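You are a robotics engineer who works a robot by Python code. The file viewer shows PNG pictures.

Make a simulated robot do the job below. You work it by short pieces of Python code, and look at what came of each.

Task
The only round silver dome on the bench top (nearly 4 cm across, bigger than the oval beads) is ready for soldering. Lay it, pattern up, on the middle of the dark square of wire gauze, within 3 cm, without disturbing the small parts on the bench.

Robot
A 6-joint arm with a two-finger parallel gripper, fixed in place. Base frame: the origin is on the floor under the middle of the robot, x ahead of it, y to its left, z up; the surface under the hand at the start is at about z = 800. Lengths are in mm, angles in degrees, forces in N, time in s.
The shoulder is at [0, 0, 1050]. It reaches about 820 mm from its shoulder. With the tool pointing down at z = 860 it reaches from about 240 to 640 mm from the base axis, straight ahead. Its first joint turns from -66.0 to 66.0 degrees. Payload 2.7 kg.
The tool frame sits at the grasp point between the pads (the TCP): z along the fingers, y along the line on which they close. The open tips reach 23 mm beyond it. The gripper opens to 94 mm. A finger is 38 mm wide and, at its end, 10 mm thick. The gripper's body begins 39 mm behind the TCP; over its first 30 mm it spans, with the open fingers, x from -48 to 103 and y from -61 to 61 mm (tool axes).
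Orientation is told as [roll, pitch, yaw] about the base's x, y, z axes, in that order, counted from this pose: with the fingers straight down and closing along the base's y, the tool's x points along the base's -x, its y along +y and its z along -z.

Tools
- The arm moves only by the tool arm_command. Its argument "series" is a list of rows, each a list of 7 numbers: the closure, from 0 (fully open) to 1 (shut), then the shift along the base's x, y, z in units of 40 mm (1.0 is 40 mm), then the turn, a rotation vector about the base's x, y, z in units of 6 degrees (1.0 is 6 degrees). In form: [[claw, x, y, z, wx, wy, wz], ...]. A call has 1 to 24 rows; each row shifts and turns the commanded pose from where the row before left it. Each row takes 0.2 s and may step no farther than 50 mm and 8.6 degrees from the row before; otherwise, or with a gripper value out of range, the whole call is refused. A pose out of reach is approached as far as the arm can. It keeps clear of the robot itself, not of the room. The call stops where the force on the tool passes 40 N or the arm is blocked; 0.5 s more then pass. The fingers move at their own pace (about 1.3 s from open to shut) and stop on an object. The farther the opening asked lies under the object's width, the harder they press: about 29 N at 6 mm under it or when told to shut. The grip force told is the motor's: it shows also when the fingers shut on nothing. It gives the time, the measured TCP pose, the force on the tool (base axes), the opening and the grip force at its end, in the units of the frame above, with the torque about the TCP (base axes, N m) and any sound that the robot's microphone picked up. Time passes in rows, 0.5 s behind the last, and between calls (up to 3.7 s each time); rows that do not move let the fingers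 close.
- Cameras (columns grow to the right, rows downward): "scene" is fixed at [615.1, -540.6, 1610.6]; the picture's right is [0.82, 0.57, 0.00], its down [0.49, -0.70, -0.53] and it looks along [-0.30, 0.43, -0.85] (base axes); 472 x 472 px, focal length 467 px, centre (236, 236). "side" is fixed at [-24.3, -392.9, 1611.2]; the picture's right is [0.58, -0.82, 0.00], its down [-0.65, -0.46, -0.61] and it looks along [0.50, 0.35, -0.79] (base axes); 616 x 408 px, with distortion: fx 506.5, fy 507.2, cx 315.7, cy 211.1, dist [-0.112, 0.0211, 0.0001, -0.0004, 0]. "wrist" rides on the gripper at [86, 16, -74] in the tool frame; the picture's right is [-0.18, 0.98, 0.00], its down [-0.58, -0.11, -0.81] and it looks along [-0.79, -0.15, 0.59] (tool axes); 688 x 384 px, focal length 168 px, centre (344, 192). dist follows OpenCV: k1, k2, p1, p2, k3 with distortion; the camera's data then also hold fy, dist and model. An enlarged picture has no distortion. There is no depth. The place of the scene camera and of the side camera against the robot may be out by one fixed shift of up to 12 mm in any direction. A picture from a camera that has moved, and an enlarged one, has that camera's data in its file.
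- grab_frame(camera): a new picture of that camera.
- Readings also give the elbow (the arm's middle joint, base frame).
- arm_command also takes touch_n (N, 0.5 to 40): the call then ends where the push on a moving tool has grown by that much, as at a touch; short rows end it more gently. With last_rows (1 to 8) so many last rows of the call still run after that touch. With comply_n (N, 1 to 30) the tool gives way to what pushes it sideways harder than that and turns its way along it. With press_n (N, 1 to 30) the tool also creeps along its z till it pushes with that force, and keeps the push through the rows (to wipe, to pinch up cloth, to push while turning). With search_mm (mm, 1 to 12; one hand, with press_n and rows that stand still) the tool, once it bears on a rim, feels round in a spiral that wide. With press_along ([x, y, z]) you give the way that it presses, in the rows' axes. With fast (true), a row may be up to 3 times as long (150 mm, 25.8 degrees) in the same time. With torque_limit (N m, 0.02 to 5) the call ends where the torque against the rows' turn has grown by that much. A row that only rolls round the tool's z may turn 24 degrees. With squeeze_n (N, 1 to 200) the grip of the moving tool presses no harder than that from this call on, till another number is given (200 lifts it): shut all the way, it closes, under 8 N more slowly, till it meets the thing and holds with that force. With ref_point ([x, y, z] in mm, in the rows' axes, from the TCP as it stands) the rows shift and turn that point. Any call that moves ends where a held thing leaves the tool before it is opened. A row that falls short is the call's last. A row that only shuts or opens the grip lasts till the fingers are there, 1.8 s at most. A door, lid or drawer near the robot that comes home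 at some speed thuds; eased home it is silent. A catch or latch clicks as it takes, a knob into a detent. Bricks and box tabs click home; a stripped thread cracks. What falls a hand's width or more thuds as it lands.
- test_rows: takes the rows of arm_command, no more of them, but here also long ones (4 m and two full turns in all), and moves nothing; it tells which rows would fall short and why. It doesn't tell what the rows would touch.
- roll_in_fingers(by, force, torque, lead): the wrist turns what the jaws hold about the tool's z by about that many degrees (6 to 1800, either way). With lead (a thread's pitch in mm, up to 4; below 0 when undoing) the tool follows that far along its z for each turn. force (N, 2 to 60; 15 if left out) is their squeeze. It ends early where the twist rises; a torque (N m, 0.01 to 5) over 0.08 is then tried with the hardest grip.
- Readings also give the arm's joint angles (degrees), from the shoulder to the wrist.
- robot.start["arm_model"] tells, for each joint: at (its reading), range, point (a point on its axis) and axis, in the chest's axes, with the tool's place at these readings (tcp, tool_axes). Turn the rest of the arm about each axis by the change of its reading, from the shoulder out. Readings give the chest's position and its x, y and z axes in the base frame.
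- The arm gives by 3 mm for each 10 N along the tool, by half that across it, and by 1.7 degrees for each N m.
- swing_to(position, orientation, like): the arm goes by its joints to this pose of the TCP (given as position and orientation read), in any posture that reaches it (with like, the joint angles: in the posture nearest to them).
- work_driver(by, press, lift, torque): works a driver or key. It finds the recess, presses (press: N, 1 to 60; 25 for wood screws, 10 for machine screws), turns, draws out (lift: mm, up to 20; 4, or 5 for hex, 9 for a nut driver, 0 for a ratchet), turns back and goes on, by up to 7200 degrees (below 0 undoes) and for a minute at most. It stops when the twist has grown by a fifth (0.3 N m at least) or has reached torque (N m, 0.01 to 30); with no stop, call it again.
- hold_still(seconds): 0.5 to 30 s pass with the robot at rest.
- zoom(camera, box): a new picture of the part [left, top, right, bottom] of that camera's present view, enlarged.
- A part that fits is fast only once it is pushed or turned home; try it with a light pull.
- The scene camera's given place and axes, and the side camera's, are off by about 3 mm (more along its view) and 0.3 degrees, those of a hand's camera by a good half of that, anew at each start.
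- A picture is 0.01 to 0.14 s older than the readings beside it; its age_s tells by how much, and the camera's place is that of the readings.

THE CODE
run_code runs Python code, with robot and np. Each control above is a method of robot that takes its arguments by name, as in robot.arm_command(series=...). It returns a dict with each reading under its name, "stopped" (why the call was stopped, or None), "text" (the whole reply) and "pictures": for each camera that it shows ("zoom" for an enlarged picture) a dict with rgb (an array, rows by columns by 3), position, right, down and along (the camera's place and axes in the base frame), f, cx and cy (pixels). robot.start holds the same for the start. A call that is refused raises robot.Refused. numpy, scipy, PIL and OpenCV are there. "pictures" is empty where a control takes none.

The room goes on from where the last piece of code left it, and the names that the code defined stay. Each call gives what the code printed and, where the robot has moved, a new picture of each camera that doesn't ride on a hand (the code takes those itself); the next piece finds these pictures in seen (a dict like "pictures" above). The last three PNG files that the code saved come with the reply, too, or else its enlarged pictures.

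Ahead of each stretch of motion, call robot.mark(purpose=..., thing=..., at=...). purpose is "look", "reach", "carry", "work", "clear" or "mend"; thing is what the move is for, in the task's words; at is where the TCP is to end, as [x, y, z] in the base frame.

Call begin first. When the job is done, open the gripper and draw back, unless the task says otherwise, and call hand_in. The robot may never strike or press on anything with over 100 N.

Request:
begin()

```text
The code runs in /workdir/runs/start0.
time: 0.0
position: [406.7, 117.9, 1044.4]
orientation: [0.0, -0.2, 0.0]
force: [-1.0, -0.1, 0.1]
ft_torque: [0.04, -0.05, 0.0]
width: 94.1
gripper_force: 0.0
joint angles: [-22.8, 18.1, 0.0, 100.4, 0.0, 61.4, 22.8]
elbow: [114.7, 50.4, 1344.8]
chest position: [-0.5, 0.6, 1050.5]
chest axes: [[1.0, 0.0, 0.0], [0.0, 1.0, 0.0], [0.0, 0.0, 1.0]]
at 0 s; pictures: scene, side
```

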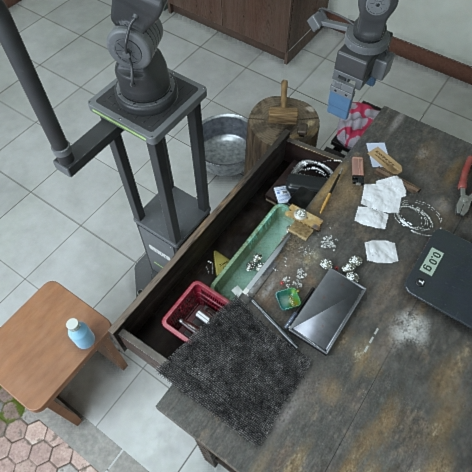

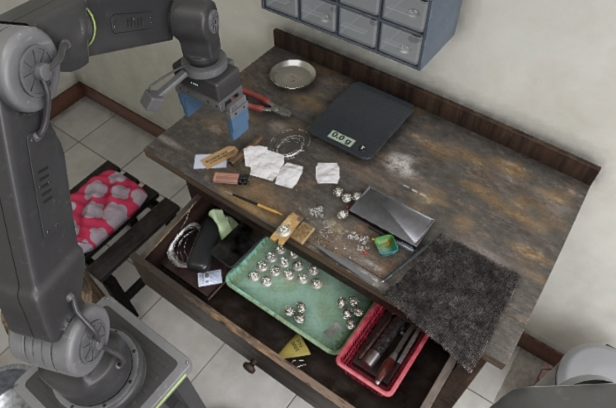

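```python
from PIL import Image
print(robot.start.keys())
print(robot.start['arm_model'])
def sv(p,n):
    Image.fromarray(p['rgb']).save(n)
z1=robot.zoom(camera='scene',box=[260,180,380,300])['pictures']['zoom']; sv(z1,'z1.png')
z2=robot.zoom(camera='side',box=[250,170,400,280])['pictures']['zoom']; sv(z2,'z2.png')
w=robot.grab_frame(camera='wrist')['pictures']['wrist']; sv(w,'w.png')
for z in (z1,z2,w): print({k:(v if k!='rgb' else v.shape) for k,v in z.items()})
```

```text
dict_keys(['stopped', 'text', 'time', 'position', 'orientation', 'force', 'ft_torque', 'width', 'gripper_force', 'joint angles', 'elbow', 'chest position', 'chest axes', 'pictures', 'arm_model'])
{'at': [-22.82, 18.15, 0.0, 100.39, 0.01, 61.43, 22.78], 'range': [[-64.0, 64.0], [-84.0, 118.0], [0.0, 0.0], [2.0, 147.0], [-164.0, 164.0], [-115.0, 115.0], [-172.0, 172.0]], 'point': [[0.0, 0.0, -117.0], [0.0, 0.0, 0.0], [27.6, 11.6, 91.2], [116.6, 49.1, 295.3], [211.9, 89.2, 271.2], [407.0, 118.5, 167.2], [407.0, 118.5, 102.2]], 'axis': [[0.0, 0.0, -1.0], [-0.3878, 0.9217, 0.0], [0.0, 0.0, 0.0], [-0.3878, 0.9217, 0.0], [0.8097, 0.3407, -0.4777], [-0.3877, 0.9218, 0.0002], [0.0004, 0.0004, -1.0]], 'slides': [False, False, False, False, False, False, False], 'tcp': [407.0, 118.6, -4.8], 'tool_axes': [[-1.0, -0.0006, -0.0004], [-0.0006, 1.0, 0.0004], [0.0004, 0.0004, -1.0]]}
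{'position': array([ 615.1, -540.6, 1610.6]), 'right': array([0.8194, 0.5732, 0.    ]), 'down': array([ 0.4868, -0.6959, -0.528 ]), 'along': array([-0.3027,  0.4327, -0.8492]), 'f': 1837.4, 'cx': -94.4, 'cy': 220.3, 'age_s': 0.03, 'rgb': (472, 472, 3)}
{'position': array([ -24.3, -392.9, 1611.2]), 'right': array([ 0.5775, -0.8164,  0.    ]), 'down': array([-0.6485, -0.4588, -0.6074]), 'along': array([ 0.4959,  0.3508, -0.7944]), 'f': 1885.0, 'cx': 272.9, 'cy': 153.3, 'age_s': 0.03, 'rgb': (411, 616, 3)}
{'position': array([ 320.7,  135.4, 1118.9]), 'right': array([0.1829, 0.9831, 0.002 ]), 'down': array([ 0.5812, -0.1099,  0.8063]), 'along': array([ 0.7929, -0.1464, -0.5914]), 'f': 167.6, 'cx': 344.0, 'cy': 192.0, 'age_s': 0.042, 'rgb': (384, 688, 3)}
at 0 s; pictures: z1.png, z2.png, w.png
```

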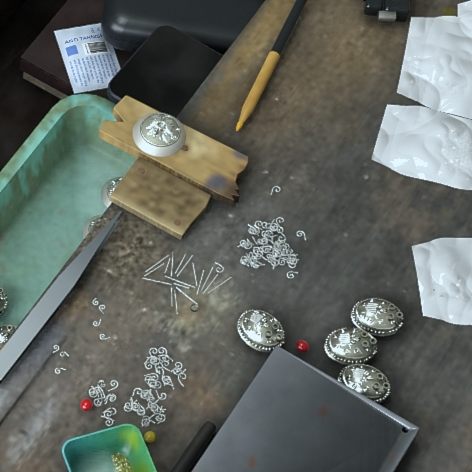

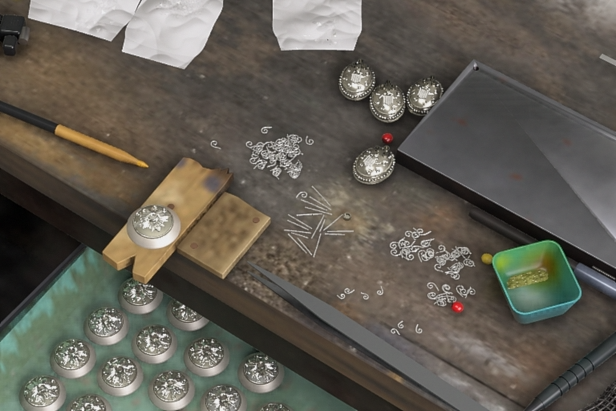

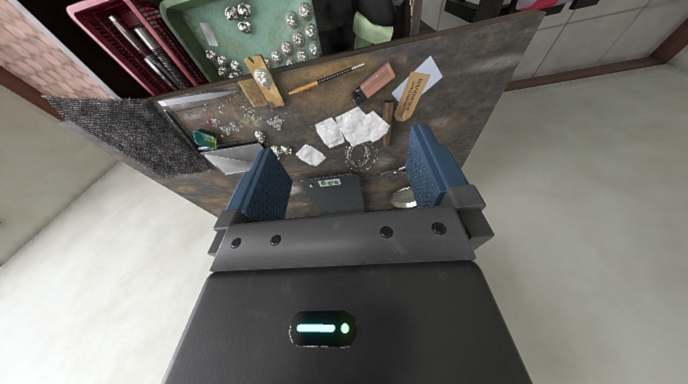

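```python
a=robot.zoom(camera='scene',box=[280,194,330,244])['pictures']['zoom']; sv(a,'z1.png')
b=robot.zoom(camera='side',box=[258,205,330,253])['pictures']['zoom']; sv(b,'z2.png')
c=robot.zoom(camera='wrist',box=[220,50,310,115])['pictures']['zoom']; sv(c,'z3.png')
for z in (a,b,c): print({k:(v if k!='rgb' else v.shape) for k,v in z.items()})
```

```text
{'position': array([ 615.1, -540.6, 1610.6]), 'right': array([0.8194, 0.5732, 0.    ]), 'down': array([ 0.4868, -0.6959, -0.528 ]), 'along': array([-0.3027,  0.4327, -0.8492]), 'f': 4409.8, 'cx': -415.4, 'cy': 396.5, 'age_s': 0.03, 'rgb': (472, 472, 3)}
{'position': array([ -24.3, -392.9, 1611.2]), 'right': array([ 0.5775, -0.8164,  0.    ]), 'down': array([-0.6485, -0.4588, -0.6074]), 'along': array([ 0.4959,  0.3508, -0.7944]), 'f': 4325.6, 'cx': 493.6, 'cy': 52.2, 'age_s': 0.03, 'rgb': (411, 616, 3)}
{'position': array([ 320.7,  135.4, 1118.9]), 'right': array([0.1829, 0.9831, 0.002 ]), 'down': array([ 0.5812, -0.1099,  0.8063]), 'along': array([ 0.7929, -0.1464, -0.5914]), 'f': 990.4, 'cx': 810.7, 'cy': 838.9, 'age_s': 0.042, 'rgb': (384, 688, 3)}
at 0 s; pictures: z1.png, z2.png, z3.png
```

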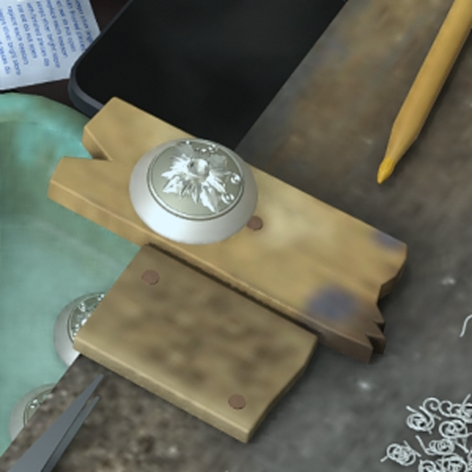

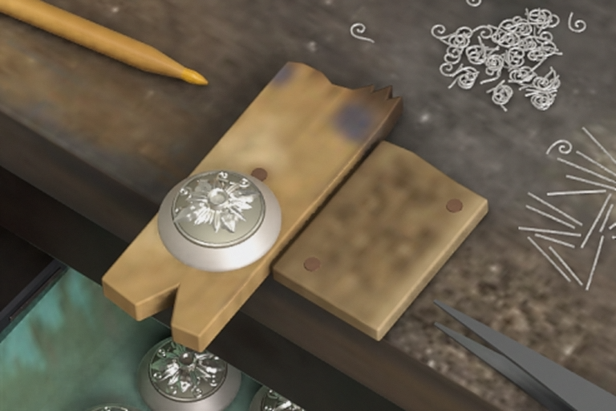

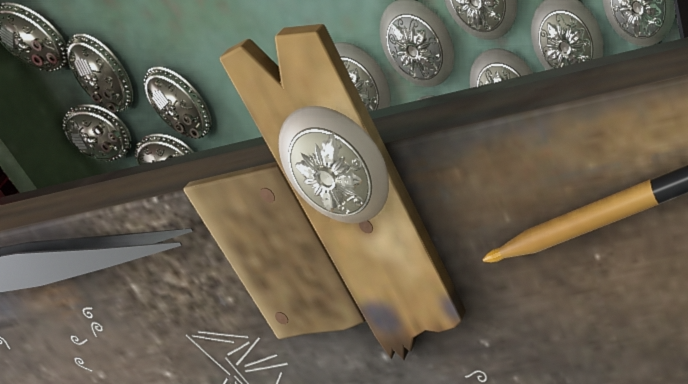

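```python
def ray(p,uv):
    d=np.array(p['along'])+(uv[0]-p['cx'])/p['f']*np.array(p['right'])+(uv[1]-p['cy'])/p['f']*np.array(p['down'])
    return np.array(p['position'],float),d/np.linalg.norm(d)
def tri(obs):
    A=np.zeros((3,3));B=np.zeros(3)
    rs=[ray(*o) for o in obs]
    for o,d in rs:
        M=np.eye(3)-np.outer(d,d);A+=M;B+=M@o
    x=np.linalg.solve(A,B)
    return x,[round(float(np.linalg.norm(np.cross(x-o,d))),1) for o,d in rs]
def onz(p,uv,z):
    o,d=ray(p,uv);return o+d*(z-o[2])/d[2]
def proj(p,X):
    v=np.array(X,float)-p['position'];w=v@p['along']
    return np.stack([p['cx']+p['f']*(v@p['right'])/w,p['cy']+p['f']*(v@p['down'])/w],-1)
np.set_printoptions(precision=1,suppress=True)
F={'nail0':[(254,223),(259,175),(366,227)],'nail1':[(150,277),(312,264),(267,195)],'nail2':[(237,402),(454,206),(282,318)],'pen':[(380,182),(207,82),(484,260)],'boss':[(198,165),(218,197),(327,179)],
'blockcorner':[(73,340),(379,330),(184,187)],'pinc':[(113,97),(103,279),(323,25)],'tw':[(101,375),(436,301),(191,231)]}
for k,v in F.items():
    print(k,tri(list(zip((a,b,c),v))),tri([(a,v[0]),(b,v[1])]),tri([(a,v[0]),(c,v[2])]),tri([(b,v[1]),(c,v[2])]))
g1=robot.zoom(camera='scene',box=[145,280,325,460])['pictures']['zoom']; sv(g1,'z1.png')
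g2=robot.zoom(camera='side',box=[340,220,570,380])['pictures']['zoom']; sv(g2,'z2.png')
g3=robot.zoom(camera='wrist',box=[30,70,250,200])['pictures']['zoom']; sv(g3,'z3.png')
```

```text
nail0 (array([421.4, -12.2, 806. ]), [3.3, 2.9, 1.5]) (array([422. ,  -9.1, 801.4]), [2.4, 2.4]) (array([422.4, -11.8, 808.6]), [1.8, 1.8]) (array([420.4, -13.6, 805.2]), [1.5, 1.5])
nail1 (array([409.4, -36.2, 804.1]), [3.3, 2.7, 1.5]) (array([410.1, -33.2, 799.5]), [2.4, 2.4]) (array([410.4, -35.8, 806.6]), [1.9, 1.9]) (array([408.2, -37.6, 803.5]), [1.3, 1.3])
nail2 (array([441.3, -53. , 803.9]), [3.3, 2.8, 1.5]) (array([442.2, -50.1, 799.1]), [2.4, 2.4]) (array([442.3, -52.5, 806.2]), [1.9, 1.9]) (array([440.1, -54.4, 803.4]), [1.4, 1.4])
pen (array([437.8,  15.9, 802. ]), [3.4, 2.7, 1.5]) (array([438.6,  19.1, 797.7]), [2.5, 2.5]) (array([438.6,  16.1, 804.6]), [2.0, 2.0]) (array([436.7,  14.5, 801.4]), [1.3, 1.3])
boss (array([405.9, -12.1, 815. ]), [3.4, 2.8, 1.2]) (array([406.4,  -9.6, 811.3]), [2.7, 2.7]) (array([406.7, -11.5, 817.6]), [1.8, 1.8]) (array([405.1, -13.7, 813.6]), [1.1, 1.1])
blockcorner (array([403.9, -58.8, 802.9]), [3.1, 2.4, 1.4]) (array([404.6, -56.3, 798.7]), [2.2, 2.2]) (array([404.7, -58.3, 805. ]), [1.9, 1.9]) (array([402.7, -60.2, 802.5]), [1.0, 1.0])
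pinc (array([377.9,   0.6, 803.7]), [3.1, 2.3, 1.1]) (array([378.5,   2.4, 801.2]), [2.5, 2.5]) (array([378.5,   1.4, 806. ]), [1.8, 1.8]) (array([377.3,  -0.8, 802.1]), [0.3, 0.3])
tw (array([414.8, -64.6, 804.9]), [2.9, 2.1, 1.3]) (array([415.7, -64. , 804.1]), [2.5, 2.5]) (array([414.8, -63.3, 806.4]), [1.8, 1.8]) (array([414.5, -66.2, 803.3]), [0.4, 0.4])
at 0 s; pictures: z1.png, z2.png, z3.png
```

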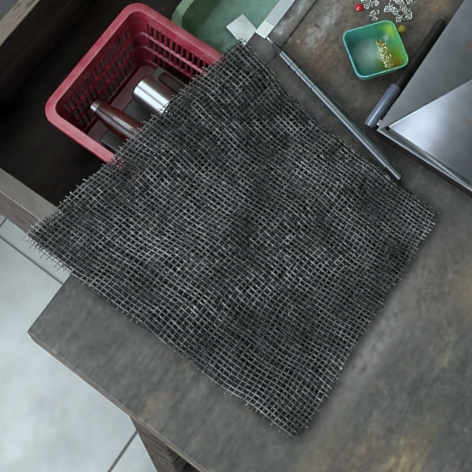

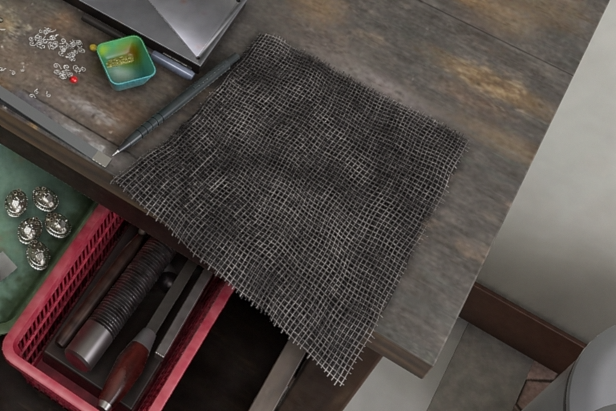

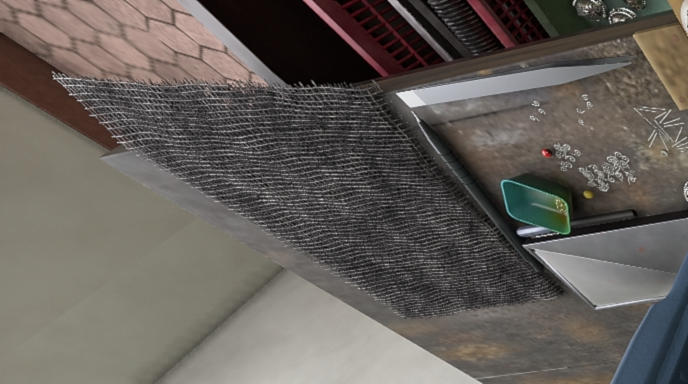

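```python
G=[[(245,41),(113,181),(378,85)],[(437,212),(262,33),(565,295)],[(297,437),(468,138),(405,317)],[(25,236),(340,386),(53,75)]]
C=[]
for v in G:
    r=tri(list(zip((g1,g2,g3),v)));C.append(r[0]);print(r,tri([(g1,v[0]),(g2,v[1])]))
print(np.mean(C,0))
def circ(P):
    P=np.array(P)[:,:2];A=np.c_[2*P,np.ones(len(P))];s=np.linalg.lstsq(A,(P**2).sum(1),rcond=None)[0]
    r=np.sqrt(s[2]+s[0]**2+s[1]**2);return s[:2],round(r,1),np.linalg.norm(P-s[:2],axis=1)-r
for z in (805,808,811,814):
    print(z)
    print(' a outer',circ([onz(a,u,z) for u in [(130,190),(140,217),(165,237),(195,243),(225,238),(248,220),(258,193)]]))
    print(' b outer',circ([onz(b,u,z) for u in [(158,222),(168,249),(190,266),(220,271),(250,264),(272,246),(282,218)]]))
    print(' c outer',circ([onz(c,u,z) for u in [(279,140),(290,115),(315,106),(350,118),(378,150),(389,185),(378,213)]]))
    print(' a inner',circ([onz(a,u,z) for u in [(147,178),(160,207),(197,220),(230,207),(244,180),(230,150),(195,139),(162,150)]]))
    print(' b inner',circ([onz(b,u,z) for u in [(171,210),(185,237),(218,247),(250,236),(266,208),(252,181),(218,170),(185,182)]]))
    print(' c inner',circ([onz(c,u,z) for u in [(289,152),(297,132),(315,127),(345,139),(367,165),(373,191),(365,210),(345,215),(315,203),(296,178)]]))
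a2=robot.zoom(camera='scene',box=[290,204,311,225])['pictures']['zoom']; sv(a2,'z1.png')
b2=robot.zoom(camera='side',box=[268,220,300,241])['pictures']['zoom']; sv(b2,'z2.png')
b3=robot.zoom(camera='side',box=[240,240,330,300])['pictures']['zoom']; sv(b3,'z3.png')
```

```text
(array([ 402. , -236. ,  797.7]), [4.7, 2.9, 2.4]) (array([ 403.5, -233.7,  791.4]), [2.9, 2.9])
(array([ 580.7, -265.8,  802. ]), [2.9, 2.7, 1.1]) (array([ 581.9, -264.6,  798.2]), [2.4, 2.4])
(array([ 579. , -434.8,  805.4]), [4.2, 1.4, 3.1]) (array([ 581.8, -433.9,  801.2]), [2.2, 2.2])
(array([ 361.1, -435. ,  791.4]), [4.9, 3.6, 2.1]) (array([ 362. , -434.3,  785.3]), [3.6, 3.6])
[ 480.7 -342.9  799.1]
805
 a outer (array([407.6,  -8.7]), np.float64(14.1), array([-0.1,  0.1,  0.2, -0.1, -0.1, -0.2,  0.2]))
 b outer (array([403.7, -13.8]), np.float64(14.1), array([ 0. , -0.1,  0.1, -0. ,  0. , -0.1,  0. ]))
 c outer (array([406.2, -14.5]), np.float64(14.2), array([ 0. , -0. , -0. ,  0.1, -0.2,  0.1, -0. ]))
 a inner (array([406.4,  -5.8]), np.float64(10.9), array([-0.1,  0.4,  0.2, -0.5, -0.1,  0.5,  0. , -0.4]))
 b inner (array([406. , -11.5]), np.float64(10.8), array([-0. ,  0. , -0. , -0. ,  0.1, -0.1,  0. ,  0. ]))
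 c inner (array([407.4, -16.2]), np.float64(10.9), array([ 0.1,  0.3,  0. , -0.3, -0.1,  0.1,  0.3, -0.1, -0. , -0.3]))
808
 a outer (array([408.4, -10.7]), np.float64(14.1), array([-0.1,  0.1,  0.2, -0.1, -0.1, -0.2,  0.2]))
 b outer (array([402.1, -15.2]), np.float64(14.0), array([ 0. , -0.1,  0.1, -0. ,  0. , -0.1,  0. ]))
 c outer (array([405.4, -13.1]), np.float64(14.1), array([ 0. , -0. , -0. ,  0.1, -0.2,  0.1, -0. ]))
 a inner (array([407.2,  -7.8]), np.float64(10.8), array([-0.1,  0.4,  0.2, -0.5, -0.1,  0.5,  0. , -0.4]))
 b inner (array([404.4, -12.9]), np.float64(10.7), array([-0. ,  0. , -0. , -0. ,  0.1, -0.1,  0. ,  0. ]))
 c inner (array([406.6, -14.8]), np.float64(10.8), array([ 0.1,  0.3,  0. , -0.3, -0.1,  0.1,  0.3, -0.1, -0. , -0.3]))
811
 a outer (array([409.2, -12.7]), np.float64(14.0), array([-0.1,  0.1,  0.2, -0.1, -0.1, -0.2,  0.2]))
 b outer (array([400.5, -16.6]), np.float64(14.0), array([ 0. , -0.1,  0.1, -0. ,  0. , -0.1,  0. ]))
 c outer (array([404.6, -11.7]), np.float64(13.9), array([ 0. , -0. , -0. ,  0.1, -0.2,  0.1, -0. ]))
 a inner (array([408. ,  -9.8]), np.float64(10.8), array([-0.1,  0.4,  0.2, -0.5, -0.1,  0.5,  0. , -0.4]))
 b inner (array([402.8, -14.3]), np.float64(10.7), array([-0. ,  0. , -0. , -0. ,  0.1, -0.1,  0. ,  0. ]))
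 c inner (array([405.7, -13.3]), np.float64(10.7), array([ 0.1,  0.3,  0. , -0.3, -0.1,  0.1,  0.3, -0.1, -0. , -0.3]))
814
 a outer (array([409.9, -14.7]), np.float64(14.0), array([-0.1,  0.1,  0.2, -0.1, -0.1, -0.2,  0.2]))
 b outer (array([398.9, -18. ]), np.float64(13.9), array([ 0. , -0.1,  0.1, -0. ,  0. , -0.1,  0. ]))
 c outer (array([403.7, -10.2]), np.float64(13.8), array([ 0. , -0. , -0. ,  0.1, -0.2,  0.1, -0. ]))
 a inner (array([408.8, -11.8]), np.float64(10.7), array([-0.1,  0.4,  0.2, -0.5, -0.1,  0.5,  0. , -0.4]))
 b inner (array([401.2, -15.7]), np.float64(10.7), array([-0. ,  0. , -0. , -0. ,  0.1, -0.1,  0. ,  0. ]))
 c inner (array([404.9, -11.9]), np.float64(10.6), array([ 0.1,  0.3,  0. , -0.3, -0.1,  0.1,  0.3, -0.1, -0. , -0.3]))
at 0 s; pictures: z1.png, z2.png, z3.png
```

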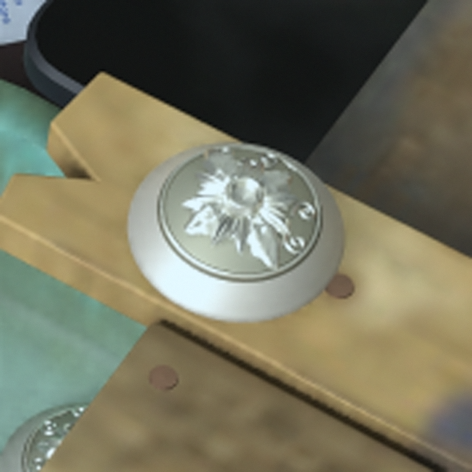

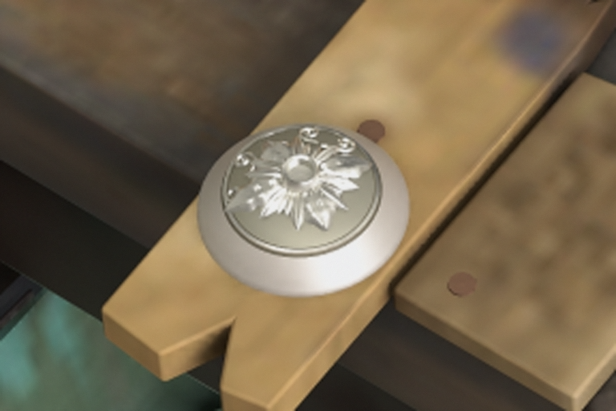

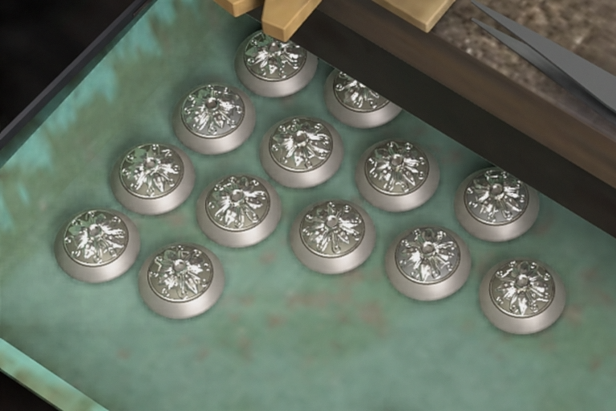

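```python
q1=robot.zoom(camera='side',box=[140,40,380,200])['pictures']['zoom']; sv(q1,'z1.png')
q2=robot.zoom(camera='side',box=[340,90,610,270])['pictures']['zoom']; sv(q2,'z2.png')
q3=robot.zoom(camera='scene',box=[300,100,472,272])['pictures']['zoom']; sv(q3,'z3.png')
```

```text
at 0 s; pictures: z1.png, z2.png, z3.png
```

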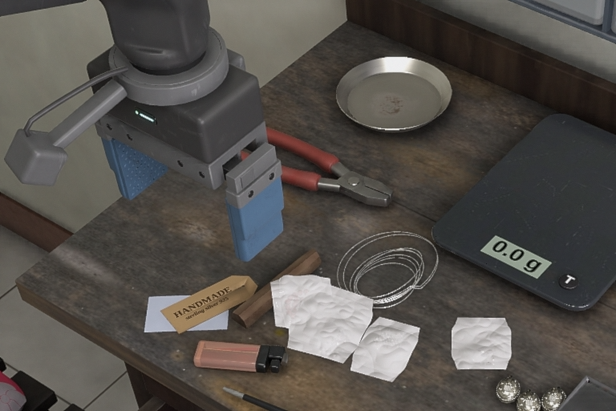

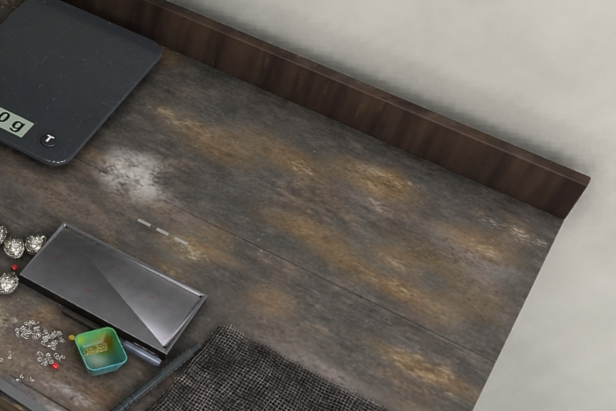

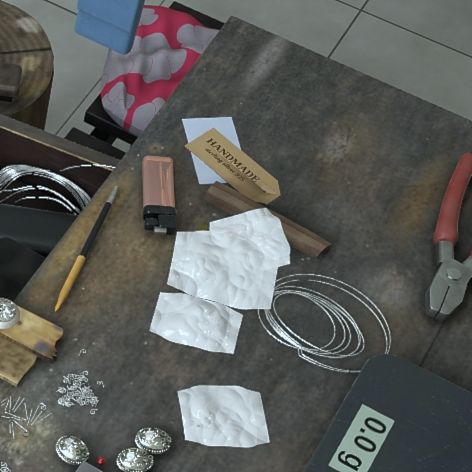

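```python
import cv2
def top(p,z,x0,x1,y0,y1,s=6,grid=10):
    xs=np.arange(x1,x0,-1/s);ys=np.arange(y1,y0,-1/s)
    Y,X=np.meshgrid(ys,xs)
    uv=proj(p,np.stack([X,Y,np.full_like(X,z)],-1)).astype(np.float32)
    im=cv2.remap(p['rgb'],uv[...,0],uv[...,1],cv2.INTER_CUBIC).copy()
    for x in range(int(np.ceil(x0/grid))*grid,int(x1)+1,grid):
        cv2.putText(im,str(x),(0,int((x1-x)*s)+4),0,.35,(255,0,0))
        for y in range(int(np.ceil(y0/grid))*grid,int(y1)+1,grid):
            cv2.circle(im,(int((y1-y)*s),int((x1-x)*s)),1,(255,0,0),-1)
    for y in range(int(np.ceil(y0/grid))*grid,int(y1)+1,grid):
        cv2.putText(im,str(y),(int((y1-y)*s)-8,10),0,.35,(255,0,0))
    return im
Image.fromarray(np.hstack([top(c,806,365,465,-75,30),top(b,805,365,465,-75,30)])).save('z1.png')
f1=robot.zoom(camera='scene',box=[310,55,385,130])['pictures']['zoom']; sv(f1,'z2.png')
f2=robot.zoom(camera='side',box=[165,75,270,145])['pictures']['zoom']; sv(f2,'z3.png')
```

```text
at 0 s; pictures: z1.png, z2.png, z3.png
```

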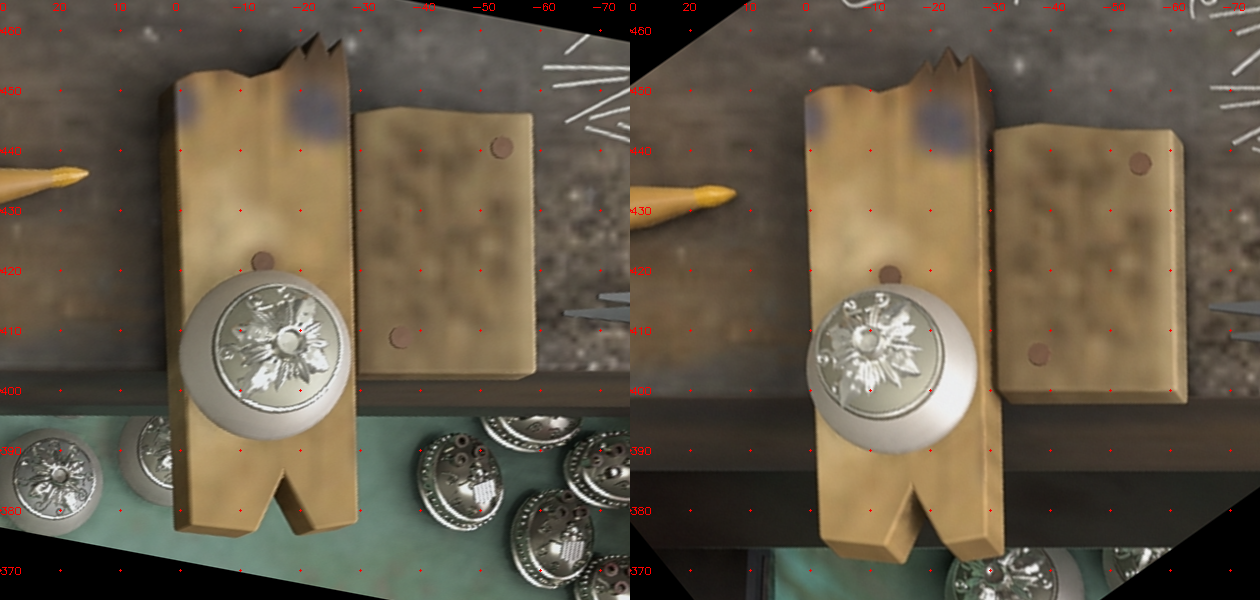

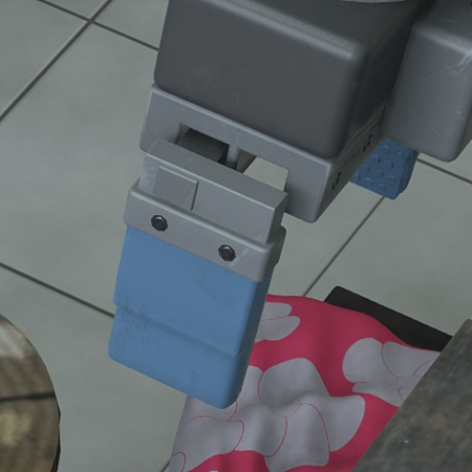

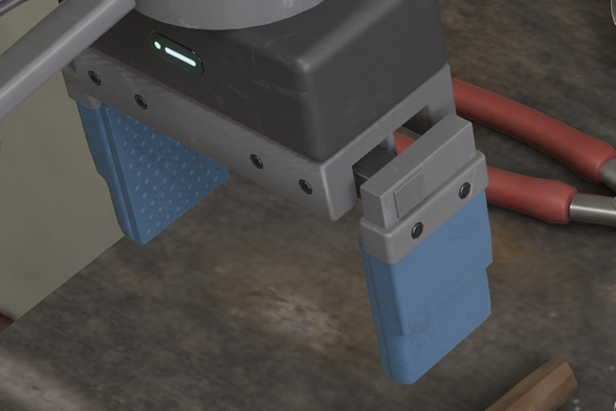

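```python
from scipy.spatial.transform import Rotation as Rot
def ease(n):
    t=np.arange(n+1)/n
    return t*t*(3-2*t)
def rows_to(d,rv,c0,c1,n):
    s=ease(n);ds=np.diff(s)
    return [[float(c0+(c1-c0)*s[i+1])]+list(map(float,np.array(d)*ds[i]/40))+list(map(float,np.array(rv)*ds[i]/6)) for i in range(n)]
def show(r):
    print({k:r.get(k) for k in ('time','position','orientation','force','ft_torque','width','gripper_force','stopped')})
p0=np.array(robot.start['position']);hov=np.array([406,-13.5,860])
CO=1-44/94
rows=rows_to(hov-p0,[0,0,-90],0,CO,17)
print(robot.test_rows(series=rows+[[CO,75/40,-330/40,-40/40,0,0,0]])['text'])
robot.mark(purpose='reach',thing='round silver dome',at=[406,-13.5,829])
r=robot.arm_command(series=rows);print(r['text'])
w2=robot.grab_frame(camera='wrist')['pictures']['wrist'];sv(w2,'z1.png')
u=proj(w2,[406,-13.5,808]);print(u)
c2=robot.zoom(camera='wrist',box=[int(u[0]-57),int(u[1]-32),int(u[0]+57),int(u[1]+32)])['pictures']['zoom'];sv(c2,'z2.png')
Image.fromarray(top(c2,806,365,465,-75,30)).save('z3.png')
```

```text
every row is in reach
time: 3.9
position: [407.1, -11.7, 859.9]
orientation: [0.1, 0.0, -90.1]
force: [-0.5, 0.6, -0.6]
ft_torque: [0.02, 0.02, -0.01]
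width: 44.1
gripper_force: 0.1
joint angles: [-5.2, 36.4, 0.0, 112.1, -0.1, 31.5, 95.3]
elbow: [211.9, 19.3, 1289.4]
joints allow a turn about the tool's z of: [70.0, -260.0]
chest position: [-0.5, 0.6, 1050.5]
chest axes: [[1.0, 0.0, 0.0], [0.0, 1.0, 0.0], [0.0, 0.0, 1.0]]
[343.7 134.7]
at 4 s; pictures: scene, side, z1.png, z2.png, z3.png
```

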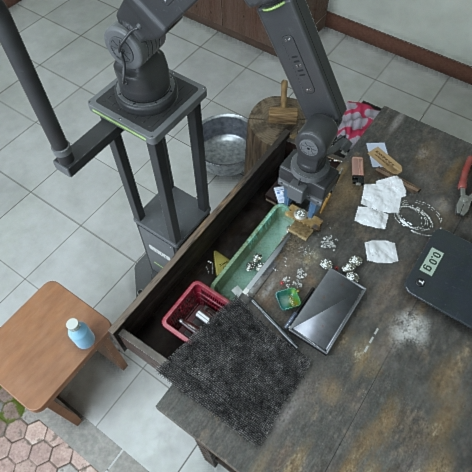

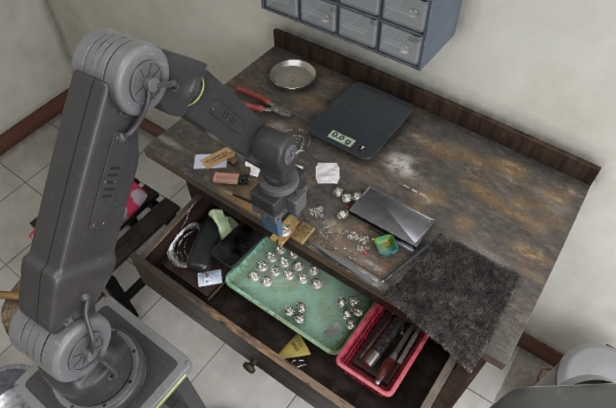

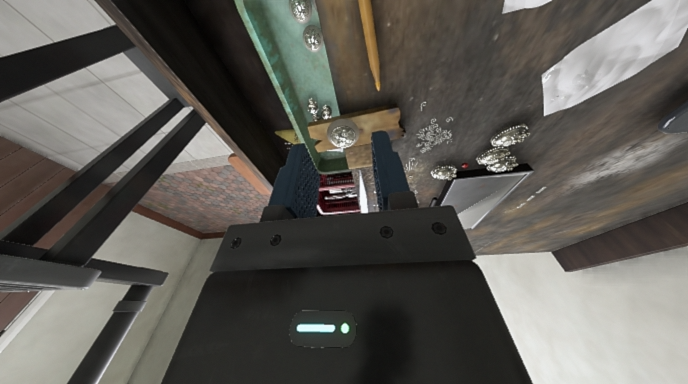

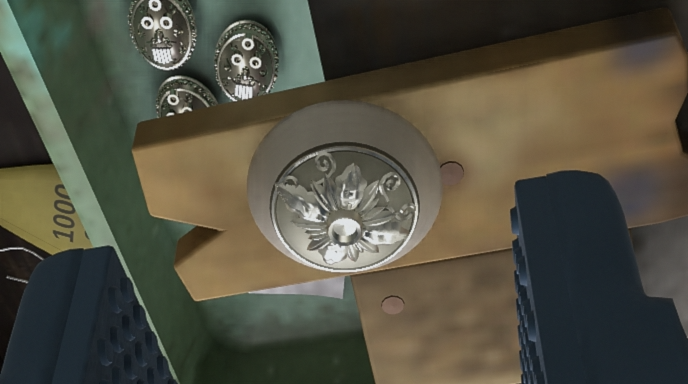

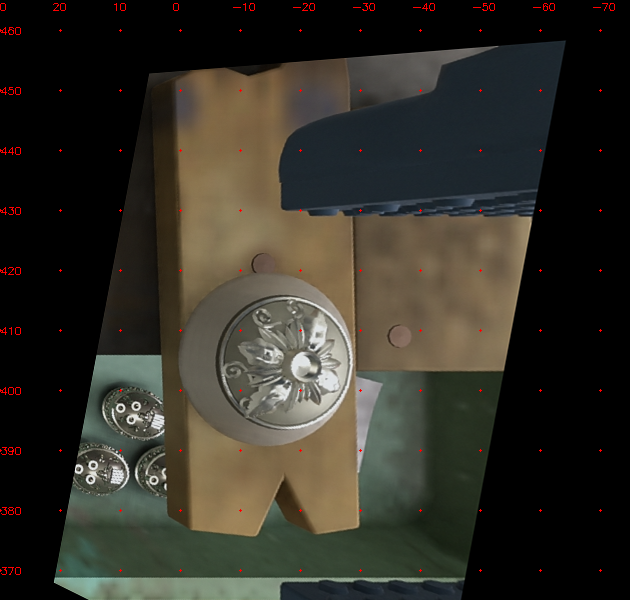

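```python
print({k:(v if k!='rgb' else v.shape) for k,v in c2.items()})
F2={'nail0':(452,173),'nail1':(392,305),'boss':(343,232),'pinc':(132,151)}
for k,u in F2.items():
    v=F[k]
    print(k,tri([(c,v[2]),(c2,u)]),tri([(a,v[0]),(b,v[1]),(c,v[2]),(c2,u)]))
for z in (804,806,808):
    print(z,circ([onz(c2,u,z) for u in [(247,195),(258,150),(290,114),(340,100),(390,112),(425,143),(442,190),(432,226),(260,232)]]))
g=robot.grab_frame(camera='wrist');print(g['text'],g['pictures']['wrist']['position'])
f1=robot.zoom(camera='scene',box=[265,165,345,245])['pictures']['zoom']; sv(f1,'z1.png')
f2=robot.zoom(camera='side',box=[235,190,340,260])['pictures']['zoom']; sv(f2,'z2.png')
```

```text
{'position': array([422.5,  73.7, 935.3]), 'right': array([ 1. , -0.2,  0. ]), 'down': array([-0.1, -0.6,  0.8]), 'along': array([-0.1, -0.8, -0.6]), 'f': 1005.8, 'cx': 350.0, 'cy': 540.0, 'age_s': 0.044, 'rgb': (384, 688, 3)}
nail0 (array([421.3, -13.3, 807. ]), [0.1, 0.1]) (array([421.3, -12.5, 806.7]), [3.4, 3.0, 0.9, 0.8])
nail1 (array([408.9, -37. , 805.6]), [0.1, 0.1]) (array([409.2, -36.5, 804.9]), [3.5, 2.9, 0.8, 0.8])
boss (array([405.3, -12.6, 817.2]), [0.2, 0.2]) (array([405.6, -12.6, 815.9]), [3.6, 2.9, 0.4, 1.0])
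pinc (array([377.1,  -0.1, 807. ]), [1.2, 1.2]) (array([377.5,  -0.3, 805.4]), [3.5, 2.5, 0.9, 1.8])
804 (array([404.9, -15.8]), np.float64(14.7), array([-0.1, -0.3,  0.2,  0.3, -0. , -0.3,  0. ,  0.1,  0.1]))
806 (array([405.2, -14.4]), np.float64(14.5), array([-0.1, -0.3,  0.2,  0.3, -0. , -0.3,  0. ,  0.1,  0.1]))
808 (array([405.4, -13. ]), np.float64(14.2), array([-0.1, -0.3,  0.2,  0.2, -0. , -0.3,  0. ,  0.1,  0.1]))
taken [422.5  73.7 935.3]
at 4 s; pictures: z1.png, z2.png
```

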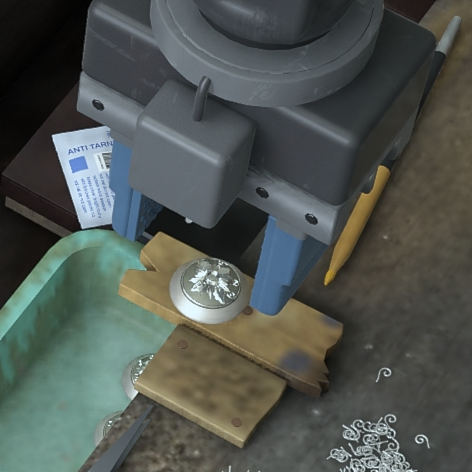

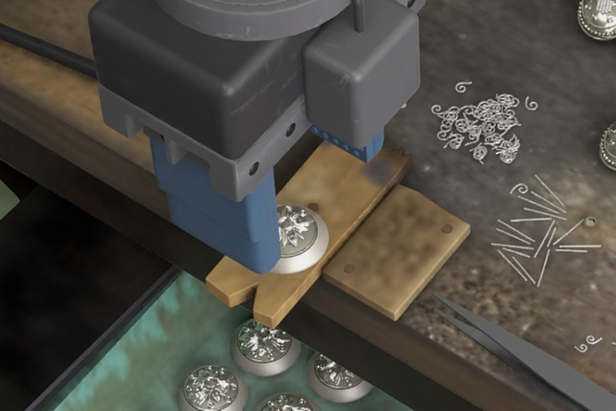

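```python
dz=[3,5,5,5,4,2.5,1.5,1]+[.5]*13
dxy=np.array([405.4,-13.5])-np.array(r['position'][:2])
wt=[.15,.25,.25,.2,.15]+[0]*16
rows=[[CO,dxy[0]*k/40,dxy[1]*k/40,-d/40,0,0,0] for d,k in zip(dz,wt)]
robot.mark(purpose='reach',thing='round silver dome',at=[405.4,-13.5,830])
r=robot.arm_command(series=rows,touch_n=2);print(r['text'])
def look(X):
    w=robot.grab_frame(camera='wrist')['pictures']['wrist']
    u=proj(w,X)
    cz=robot.zoom(camera='wrist',box=[int(u[0]-57),int(u[1]-32),int(u[0]+57),int(u[1]+32)])['pictures']['zoom'];sv(cz,'z1.png')
    u=proj(robot.start['pictures']['scene'],X)
    az=robot.zoom(camera='scene',box=[int(u[0]-25),int(u[1]-25),int(u[0]+25),int(u[1]+25)])['pictures']['zoom'];sv(az,'z2.png')
    u=proj(robot.start['pictures']['side'],X)
    bz=robot.zoom(camera='side',box=[int(u[0]-39),int(u[1]-26),int(u[0]+39),int(u[1]+26)])['pictures']['zoom'];sv(bz,'z3.png')
    return cz,az,bz
c3,a3,b3=look([405.4,-13.5,810])
```

```text
time: 8.2
position: [405.5, -14.4, 829.3]
orientation: [0.1, 0.0, -90.0]
force: [-0.5, 0.8, -0.5]
ft_torque: [0.0, -0.01, -0.01]
width: 44.1
gripper_force: 0.1
joint angles: [-4.9, 40.8, 0.0, 112.0, -0.1, 27.2, 94.9]
elbow: [230.2, 18.9, 1275.8]
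joints allow a turn about the tool's z of: [70.0, -260.0]
chest position: [-0.5, 0.6, 1050.5]
chest axes: [[1.0, 0.0, 0.0], [0.0, 1.0, 0.0], [0.0, 0.0, 1.0]]
stopped in row 19: the force on the tool changed by as much as was asked; the commanded pose now lies on the row's line, as far along as the tool got
at 8 s; pictures: scene, side, z1.png, z2.png, z3.png
```

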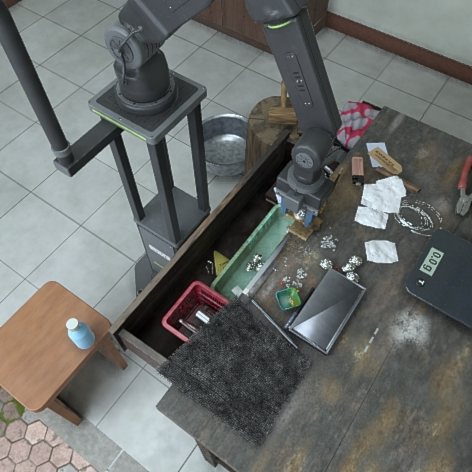

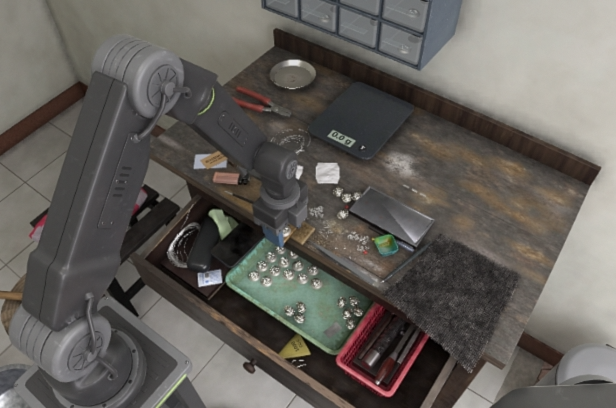

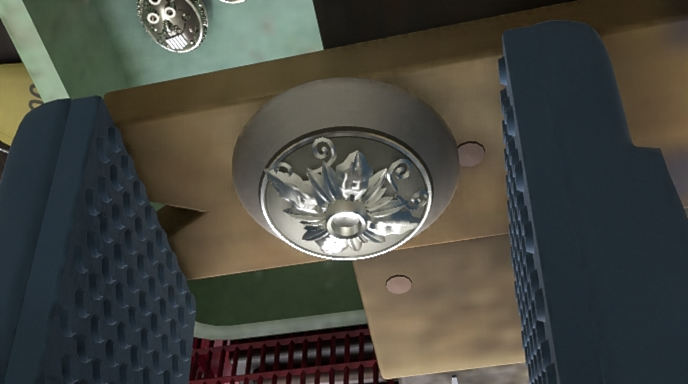

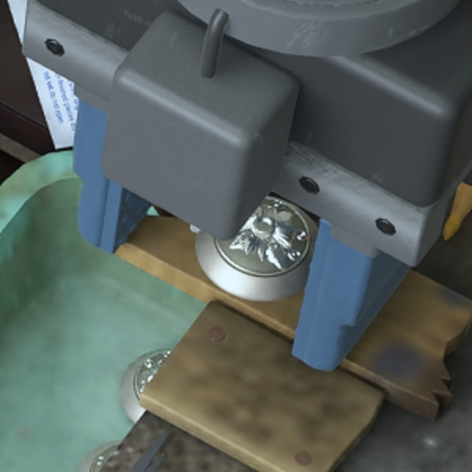

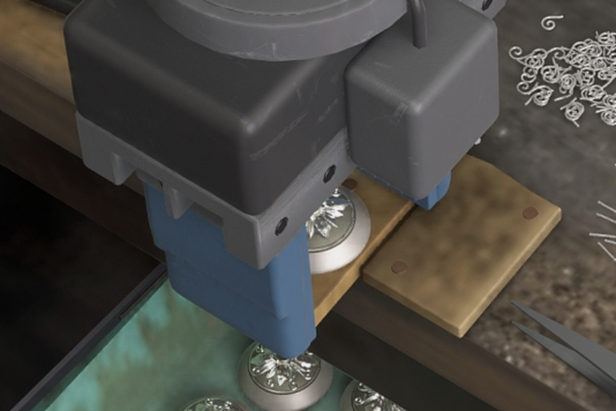

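```python
r=robot.arm_command(series=[[1,0,0,0,0,0,0]],squeeze_n=7);print(r['text'])
c4,a4,b4=look([405.4,-13.5,810])
```

```text
time: 10.2
position: [405.2, -14.4, 830.8]
orientation: [0.2, 0.0, -89.9]
force: [0.4, 1.2, 3.3]
mean force: [0.03, 0.2, 0.69]
ft_torque: [0.04, -0.05, 0.01]
width: 26.1
gripper_force: 4.9
joint angles: [-4.8, 40.5, 0.0, 112.2, 0.0, 27.1, 94.8]
elbow: [226.5, 19.1, 1272.4]
joints allow a turn about the tool's z of: [70.0, -260.0]
chest position: [-0.5, 0.6, 1050.5]
chest axes: [[1.0, 0.0, 0.0], [0.0, 1.0, 0.0], [0.0, 0.0, 1.0]]
at 10 s; pictures: scene, side, z1.png, z2.png, z3.png
```

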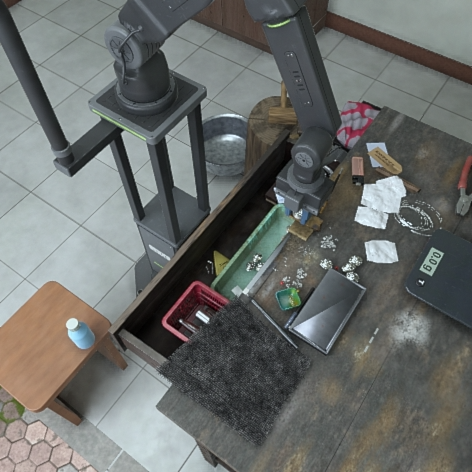

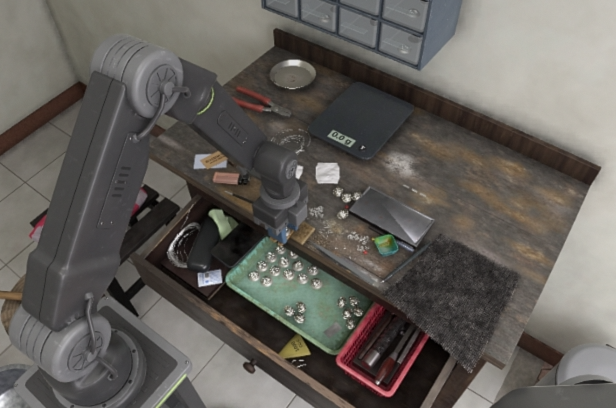

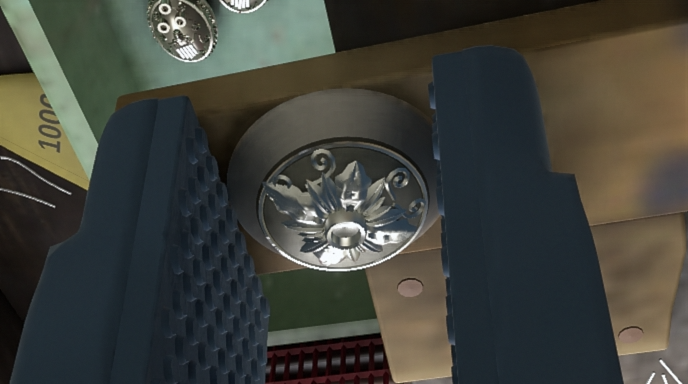

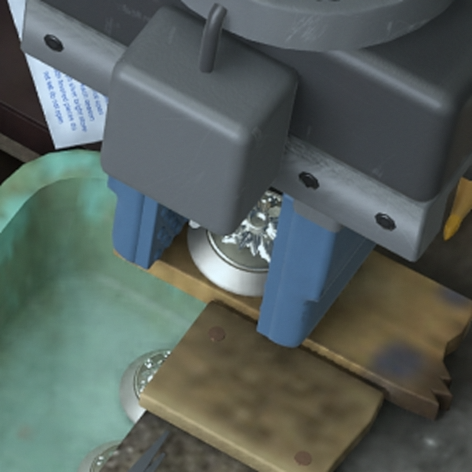

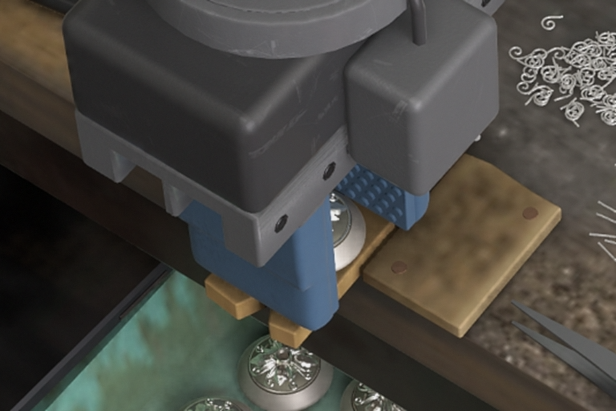

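```python
h=robot.hold_still(seconds=0.5);print(h['text'])
ims=[top(p,zz,370,430,-38,10,s=10,grid=5) for p,zz in ((c2,806.3),(c3,806.3),(c,806.3))]
Image.fromarray(np.hstack(ims)).save('z1.png')
ims=[top(p,zz,370,430,-38,10,s=10,grid=5) for p,zz in ((a,809),(b,804))]
Image.fromarray(np.hstack(ims)).save('z2.png')
cz=robot.zoom(camera='wrist',box=[315,135,375,185])['pictures']['zoom'];sv(cz,'z3.png')
```

```text
time: 10.8
position: [405.1, -14.5, 830.8]
orientation: [0.2, 0.0, -89.9]
force: [-0.5, 0.2, 2.9]
mean force: [0.58, 0.44, 3.07]
ft_torque: [0.01, -0.1, 0.02]
width: 26.1
gripper_force: 5.5
joint angles: [-4.8, 40.5, 0.0, 112.2, 0.0, 27.1, 94.8]
elbow: [226.5, 19.1, 1272.4]
chest position: [-0.5, 0.6, 1050.5]
chest axes: [[1.0, 0.0, 0.0], [0.0, 1.0, 0.0], [0.0, 0.0, 1.0]]
at 11 s; pictures: scene, side, z1.png, z2.png, z3.png
```

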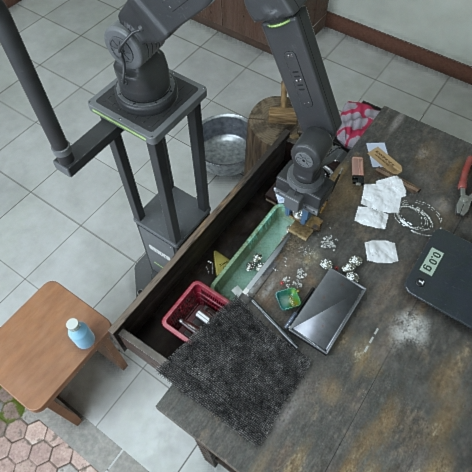

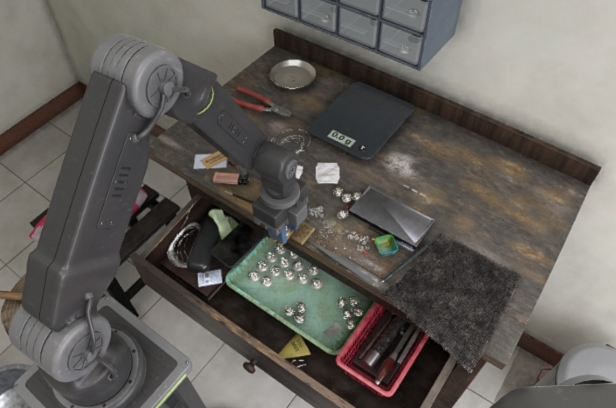

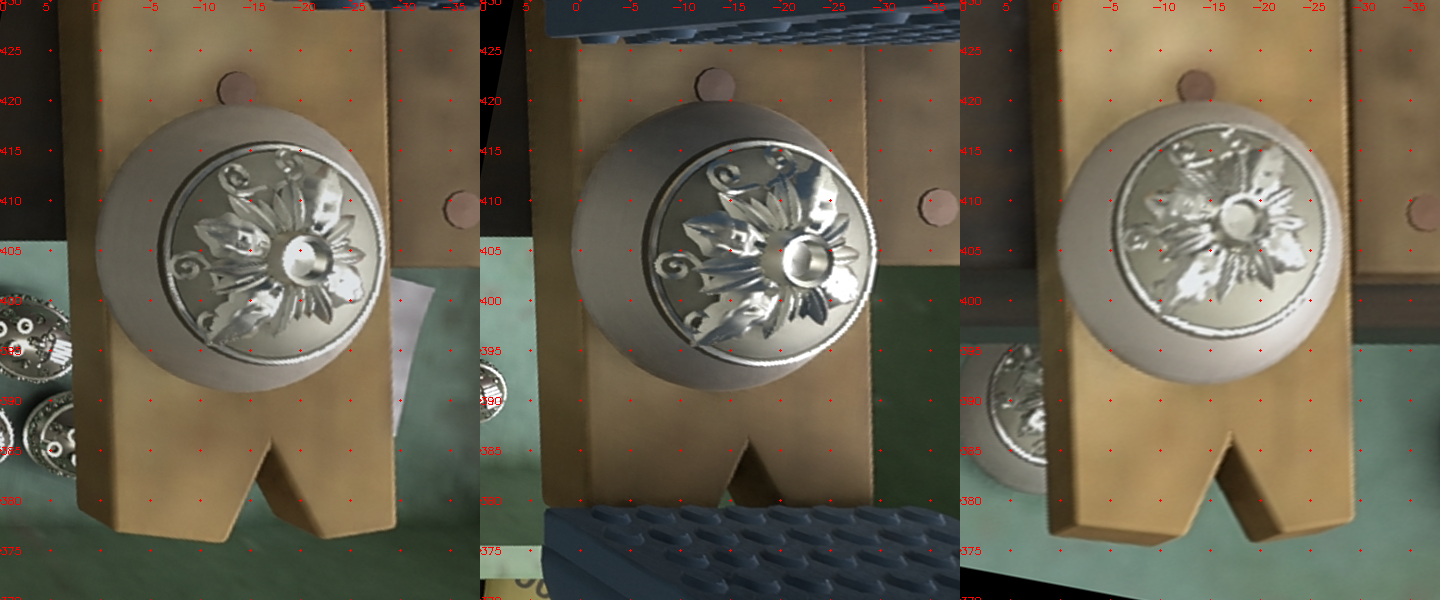

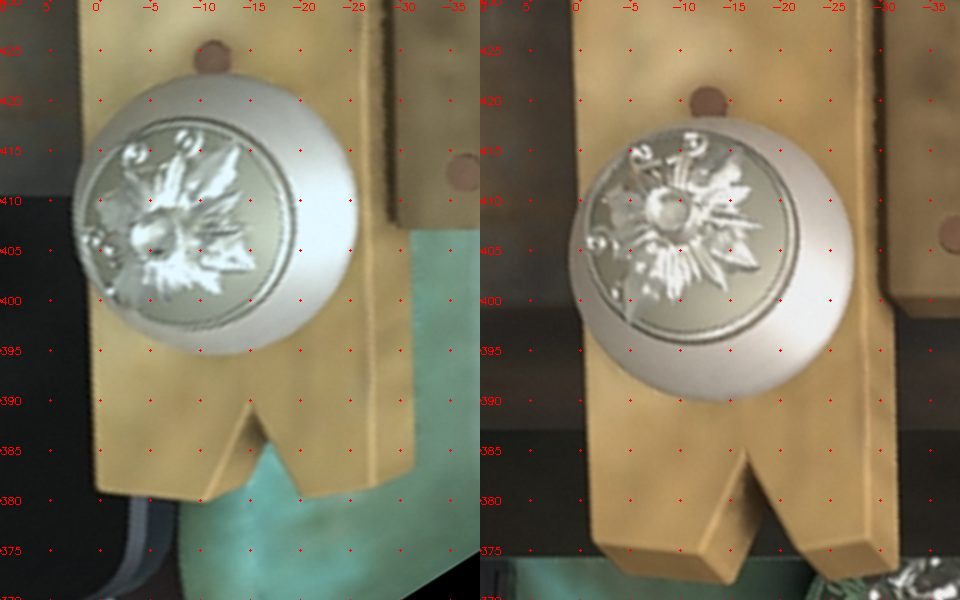

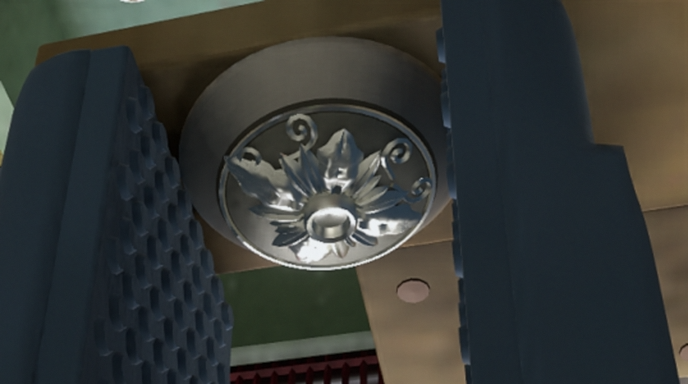

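```python
np.set_printoptions(precision=3,suppress=True)
T=[];Fs=[];Gs=[]
for i in range(4):
    h=robot.hold_still(seconds=0.5);T.append(h['ft_torque']);Fs.append(h['mean force']);Gs.append([h['gripper_force'],h['width']])
print(np.array(T),np.array(Fs),np.array(Gs),h['time'],h['position'])
c5,a5,b5=look([405.4,-13.5,810])
ims=[top(p,zz,375,435,-38,10,s=10,grid=5) for p,zz in ((c3,806.3),(c5,806.3))]
im=np.hstack(ims); im=(255*(im/255.)**.6).astype(np.uint8)
Image.fromarray(im).save('z1.png')
Image.fromarray(cv2.resize(np.hstack([a3['rgb'][160:400,60:380],a5['rgb'][160:400,60:380]]),None,fx=2.2,fy=2.2,interpolation=cv2.INTER_CUBIC)).save('z2.png')
im=np.vstack([c3['rgb'],c5['rgb']]); im=(255*(im/255.)**.55).astype(np.uint8)
Image.fromarray(cv2.resize(im,None,fx=1.5,fy=1.5,interpolation=cv2.INTER_CUBIC)).save('z3.png')
```

```text
[[ 0.   -0.02 -0.02]
 [ 0.02 -0.04  0.  ]
 [ 0.03 -0.04 -0.05]
 [ 0.01 -0.02  0.  ]] [[-1.19  0.45  4.79]
 [-0.73  0.43  4.99]
 [-0.28  0.15  4.4 ]
 [-0.98 -0.11  4.65]] [[ 5.3 26.1]
 [ 5.2 26.1]
 [ 5.3 26.1]
 [ 5.5 26.1]] 12.8 [405.4, -14.5, 830.6]
at 13 s; pictures: scene, side, z1.png, z2.png, z3.png
```

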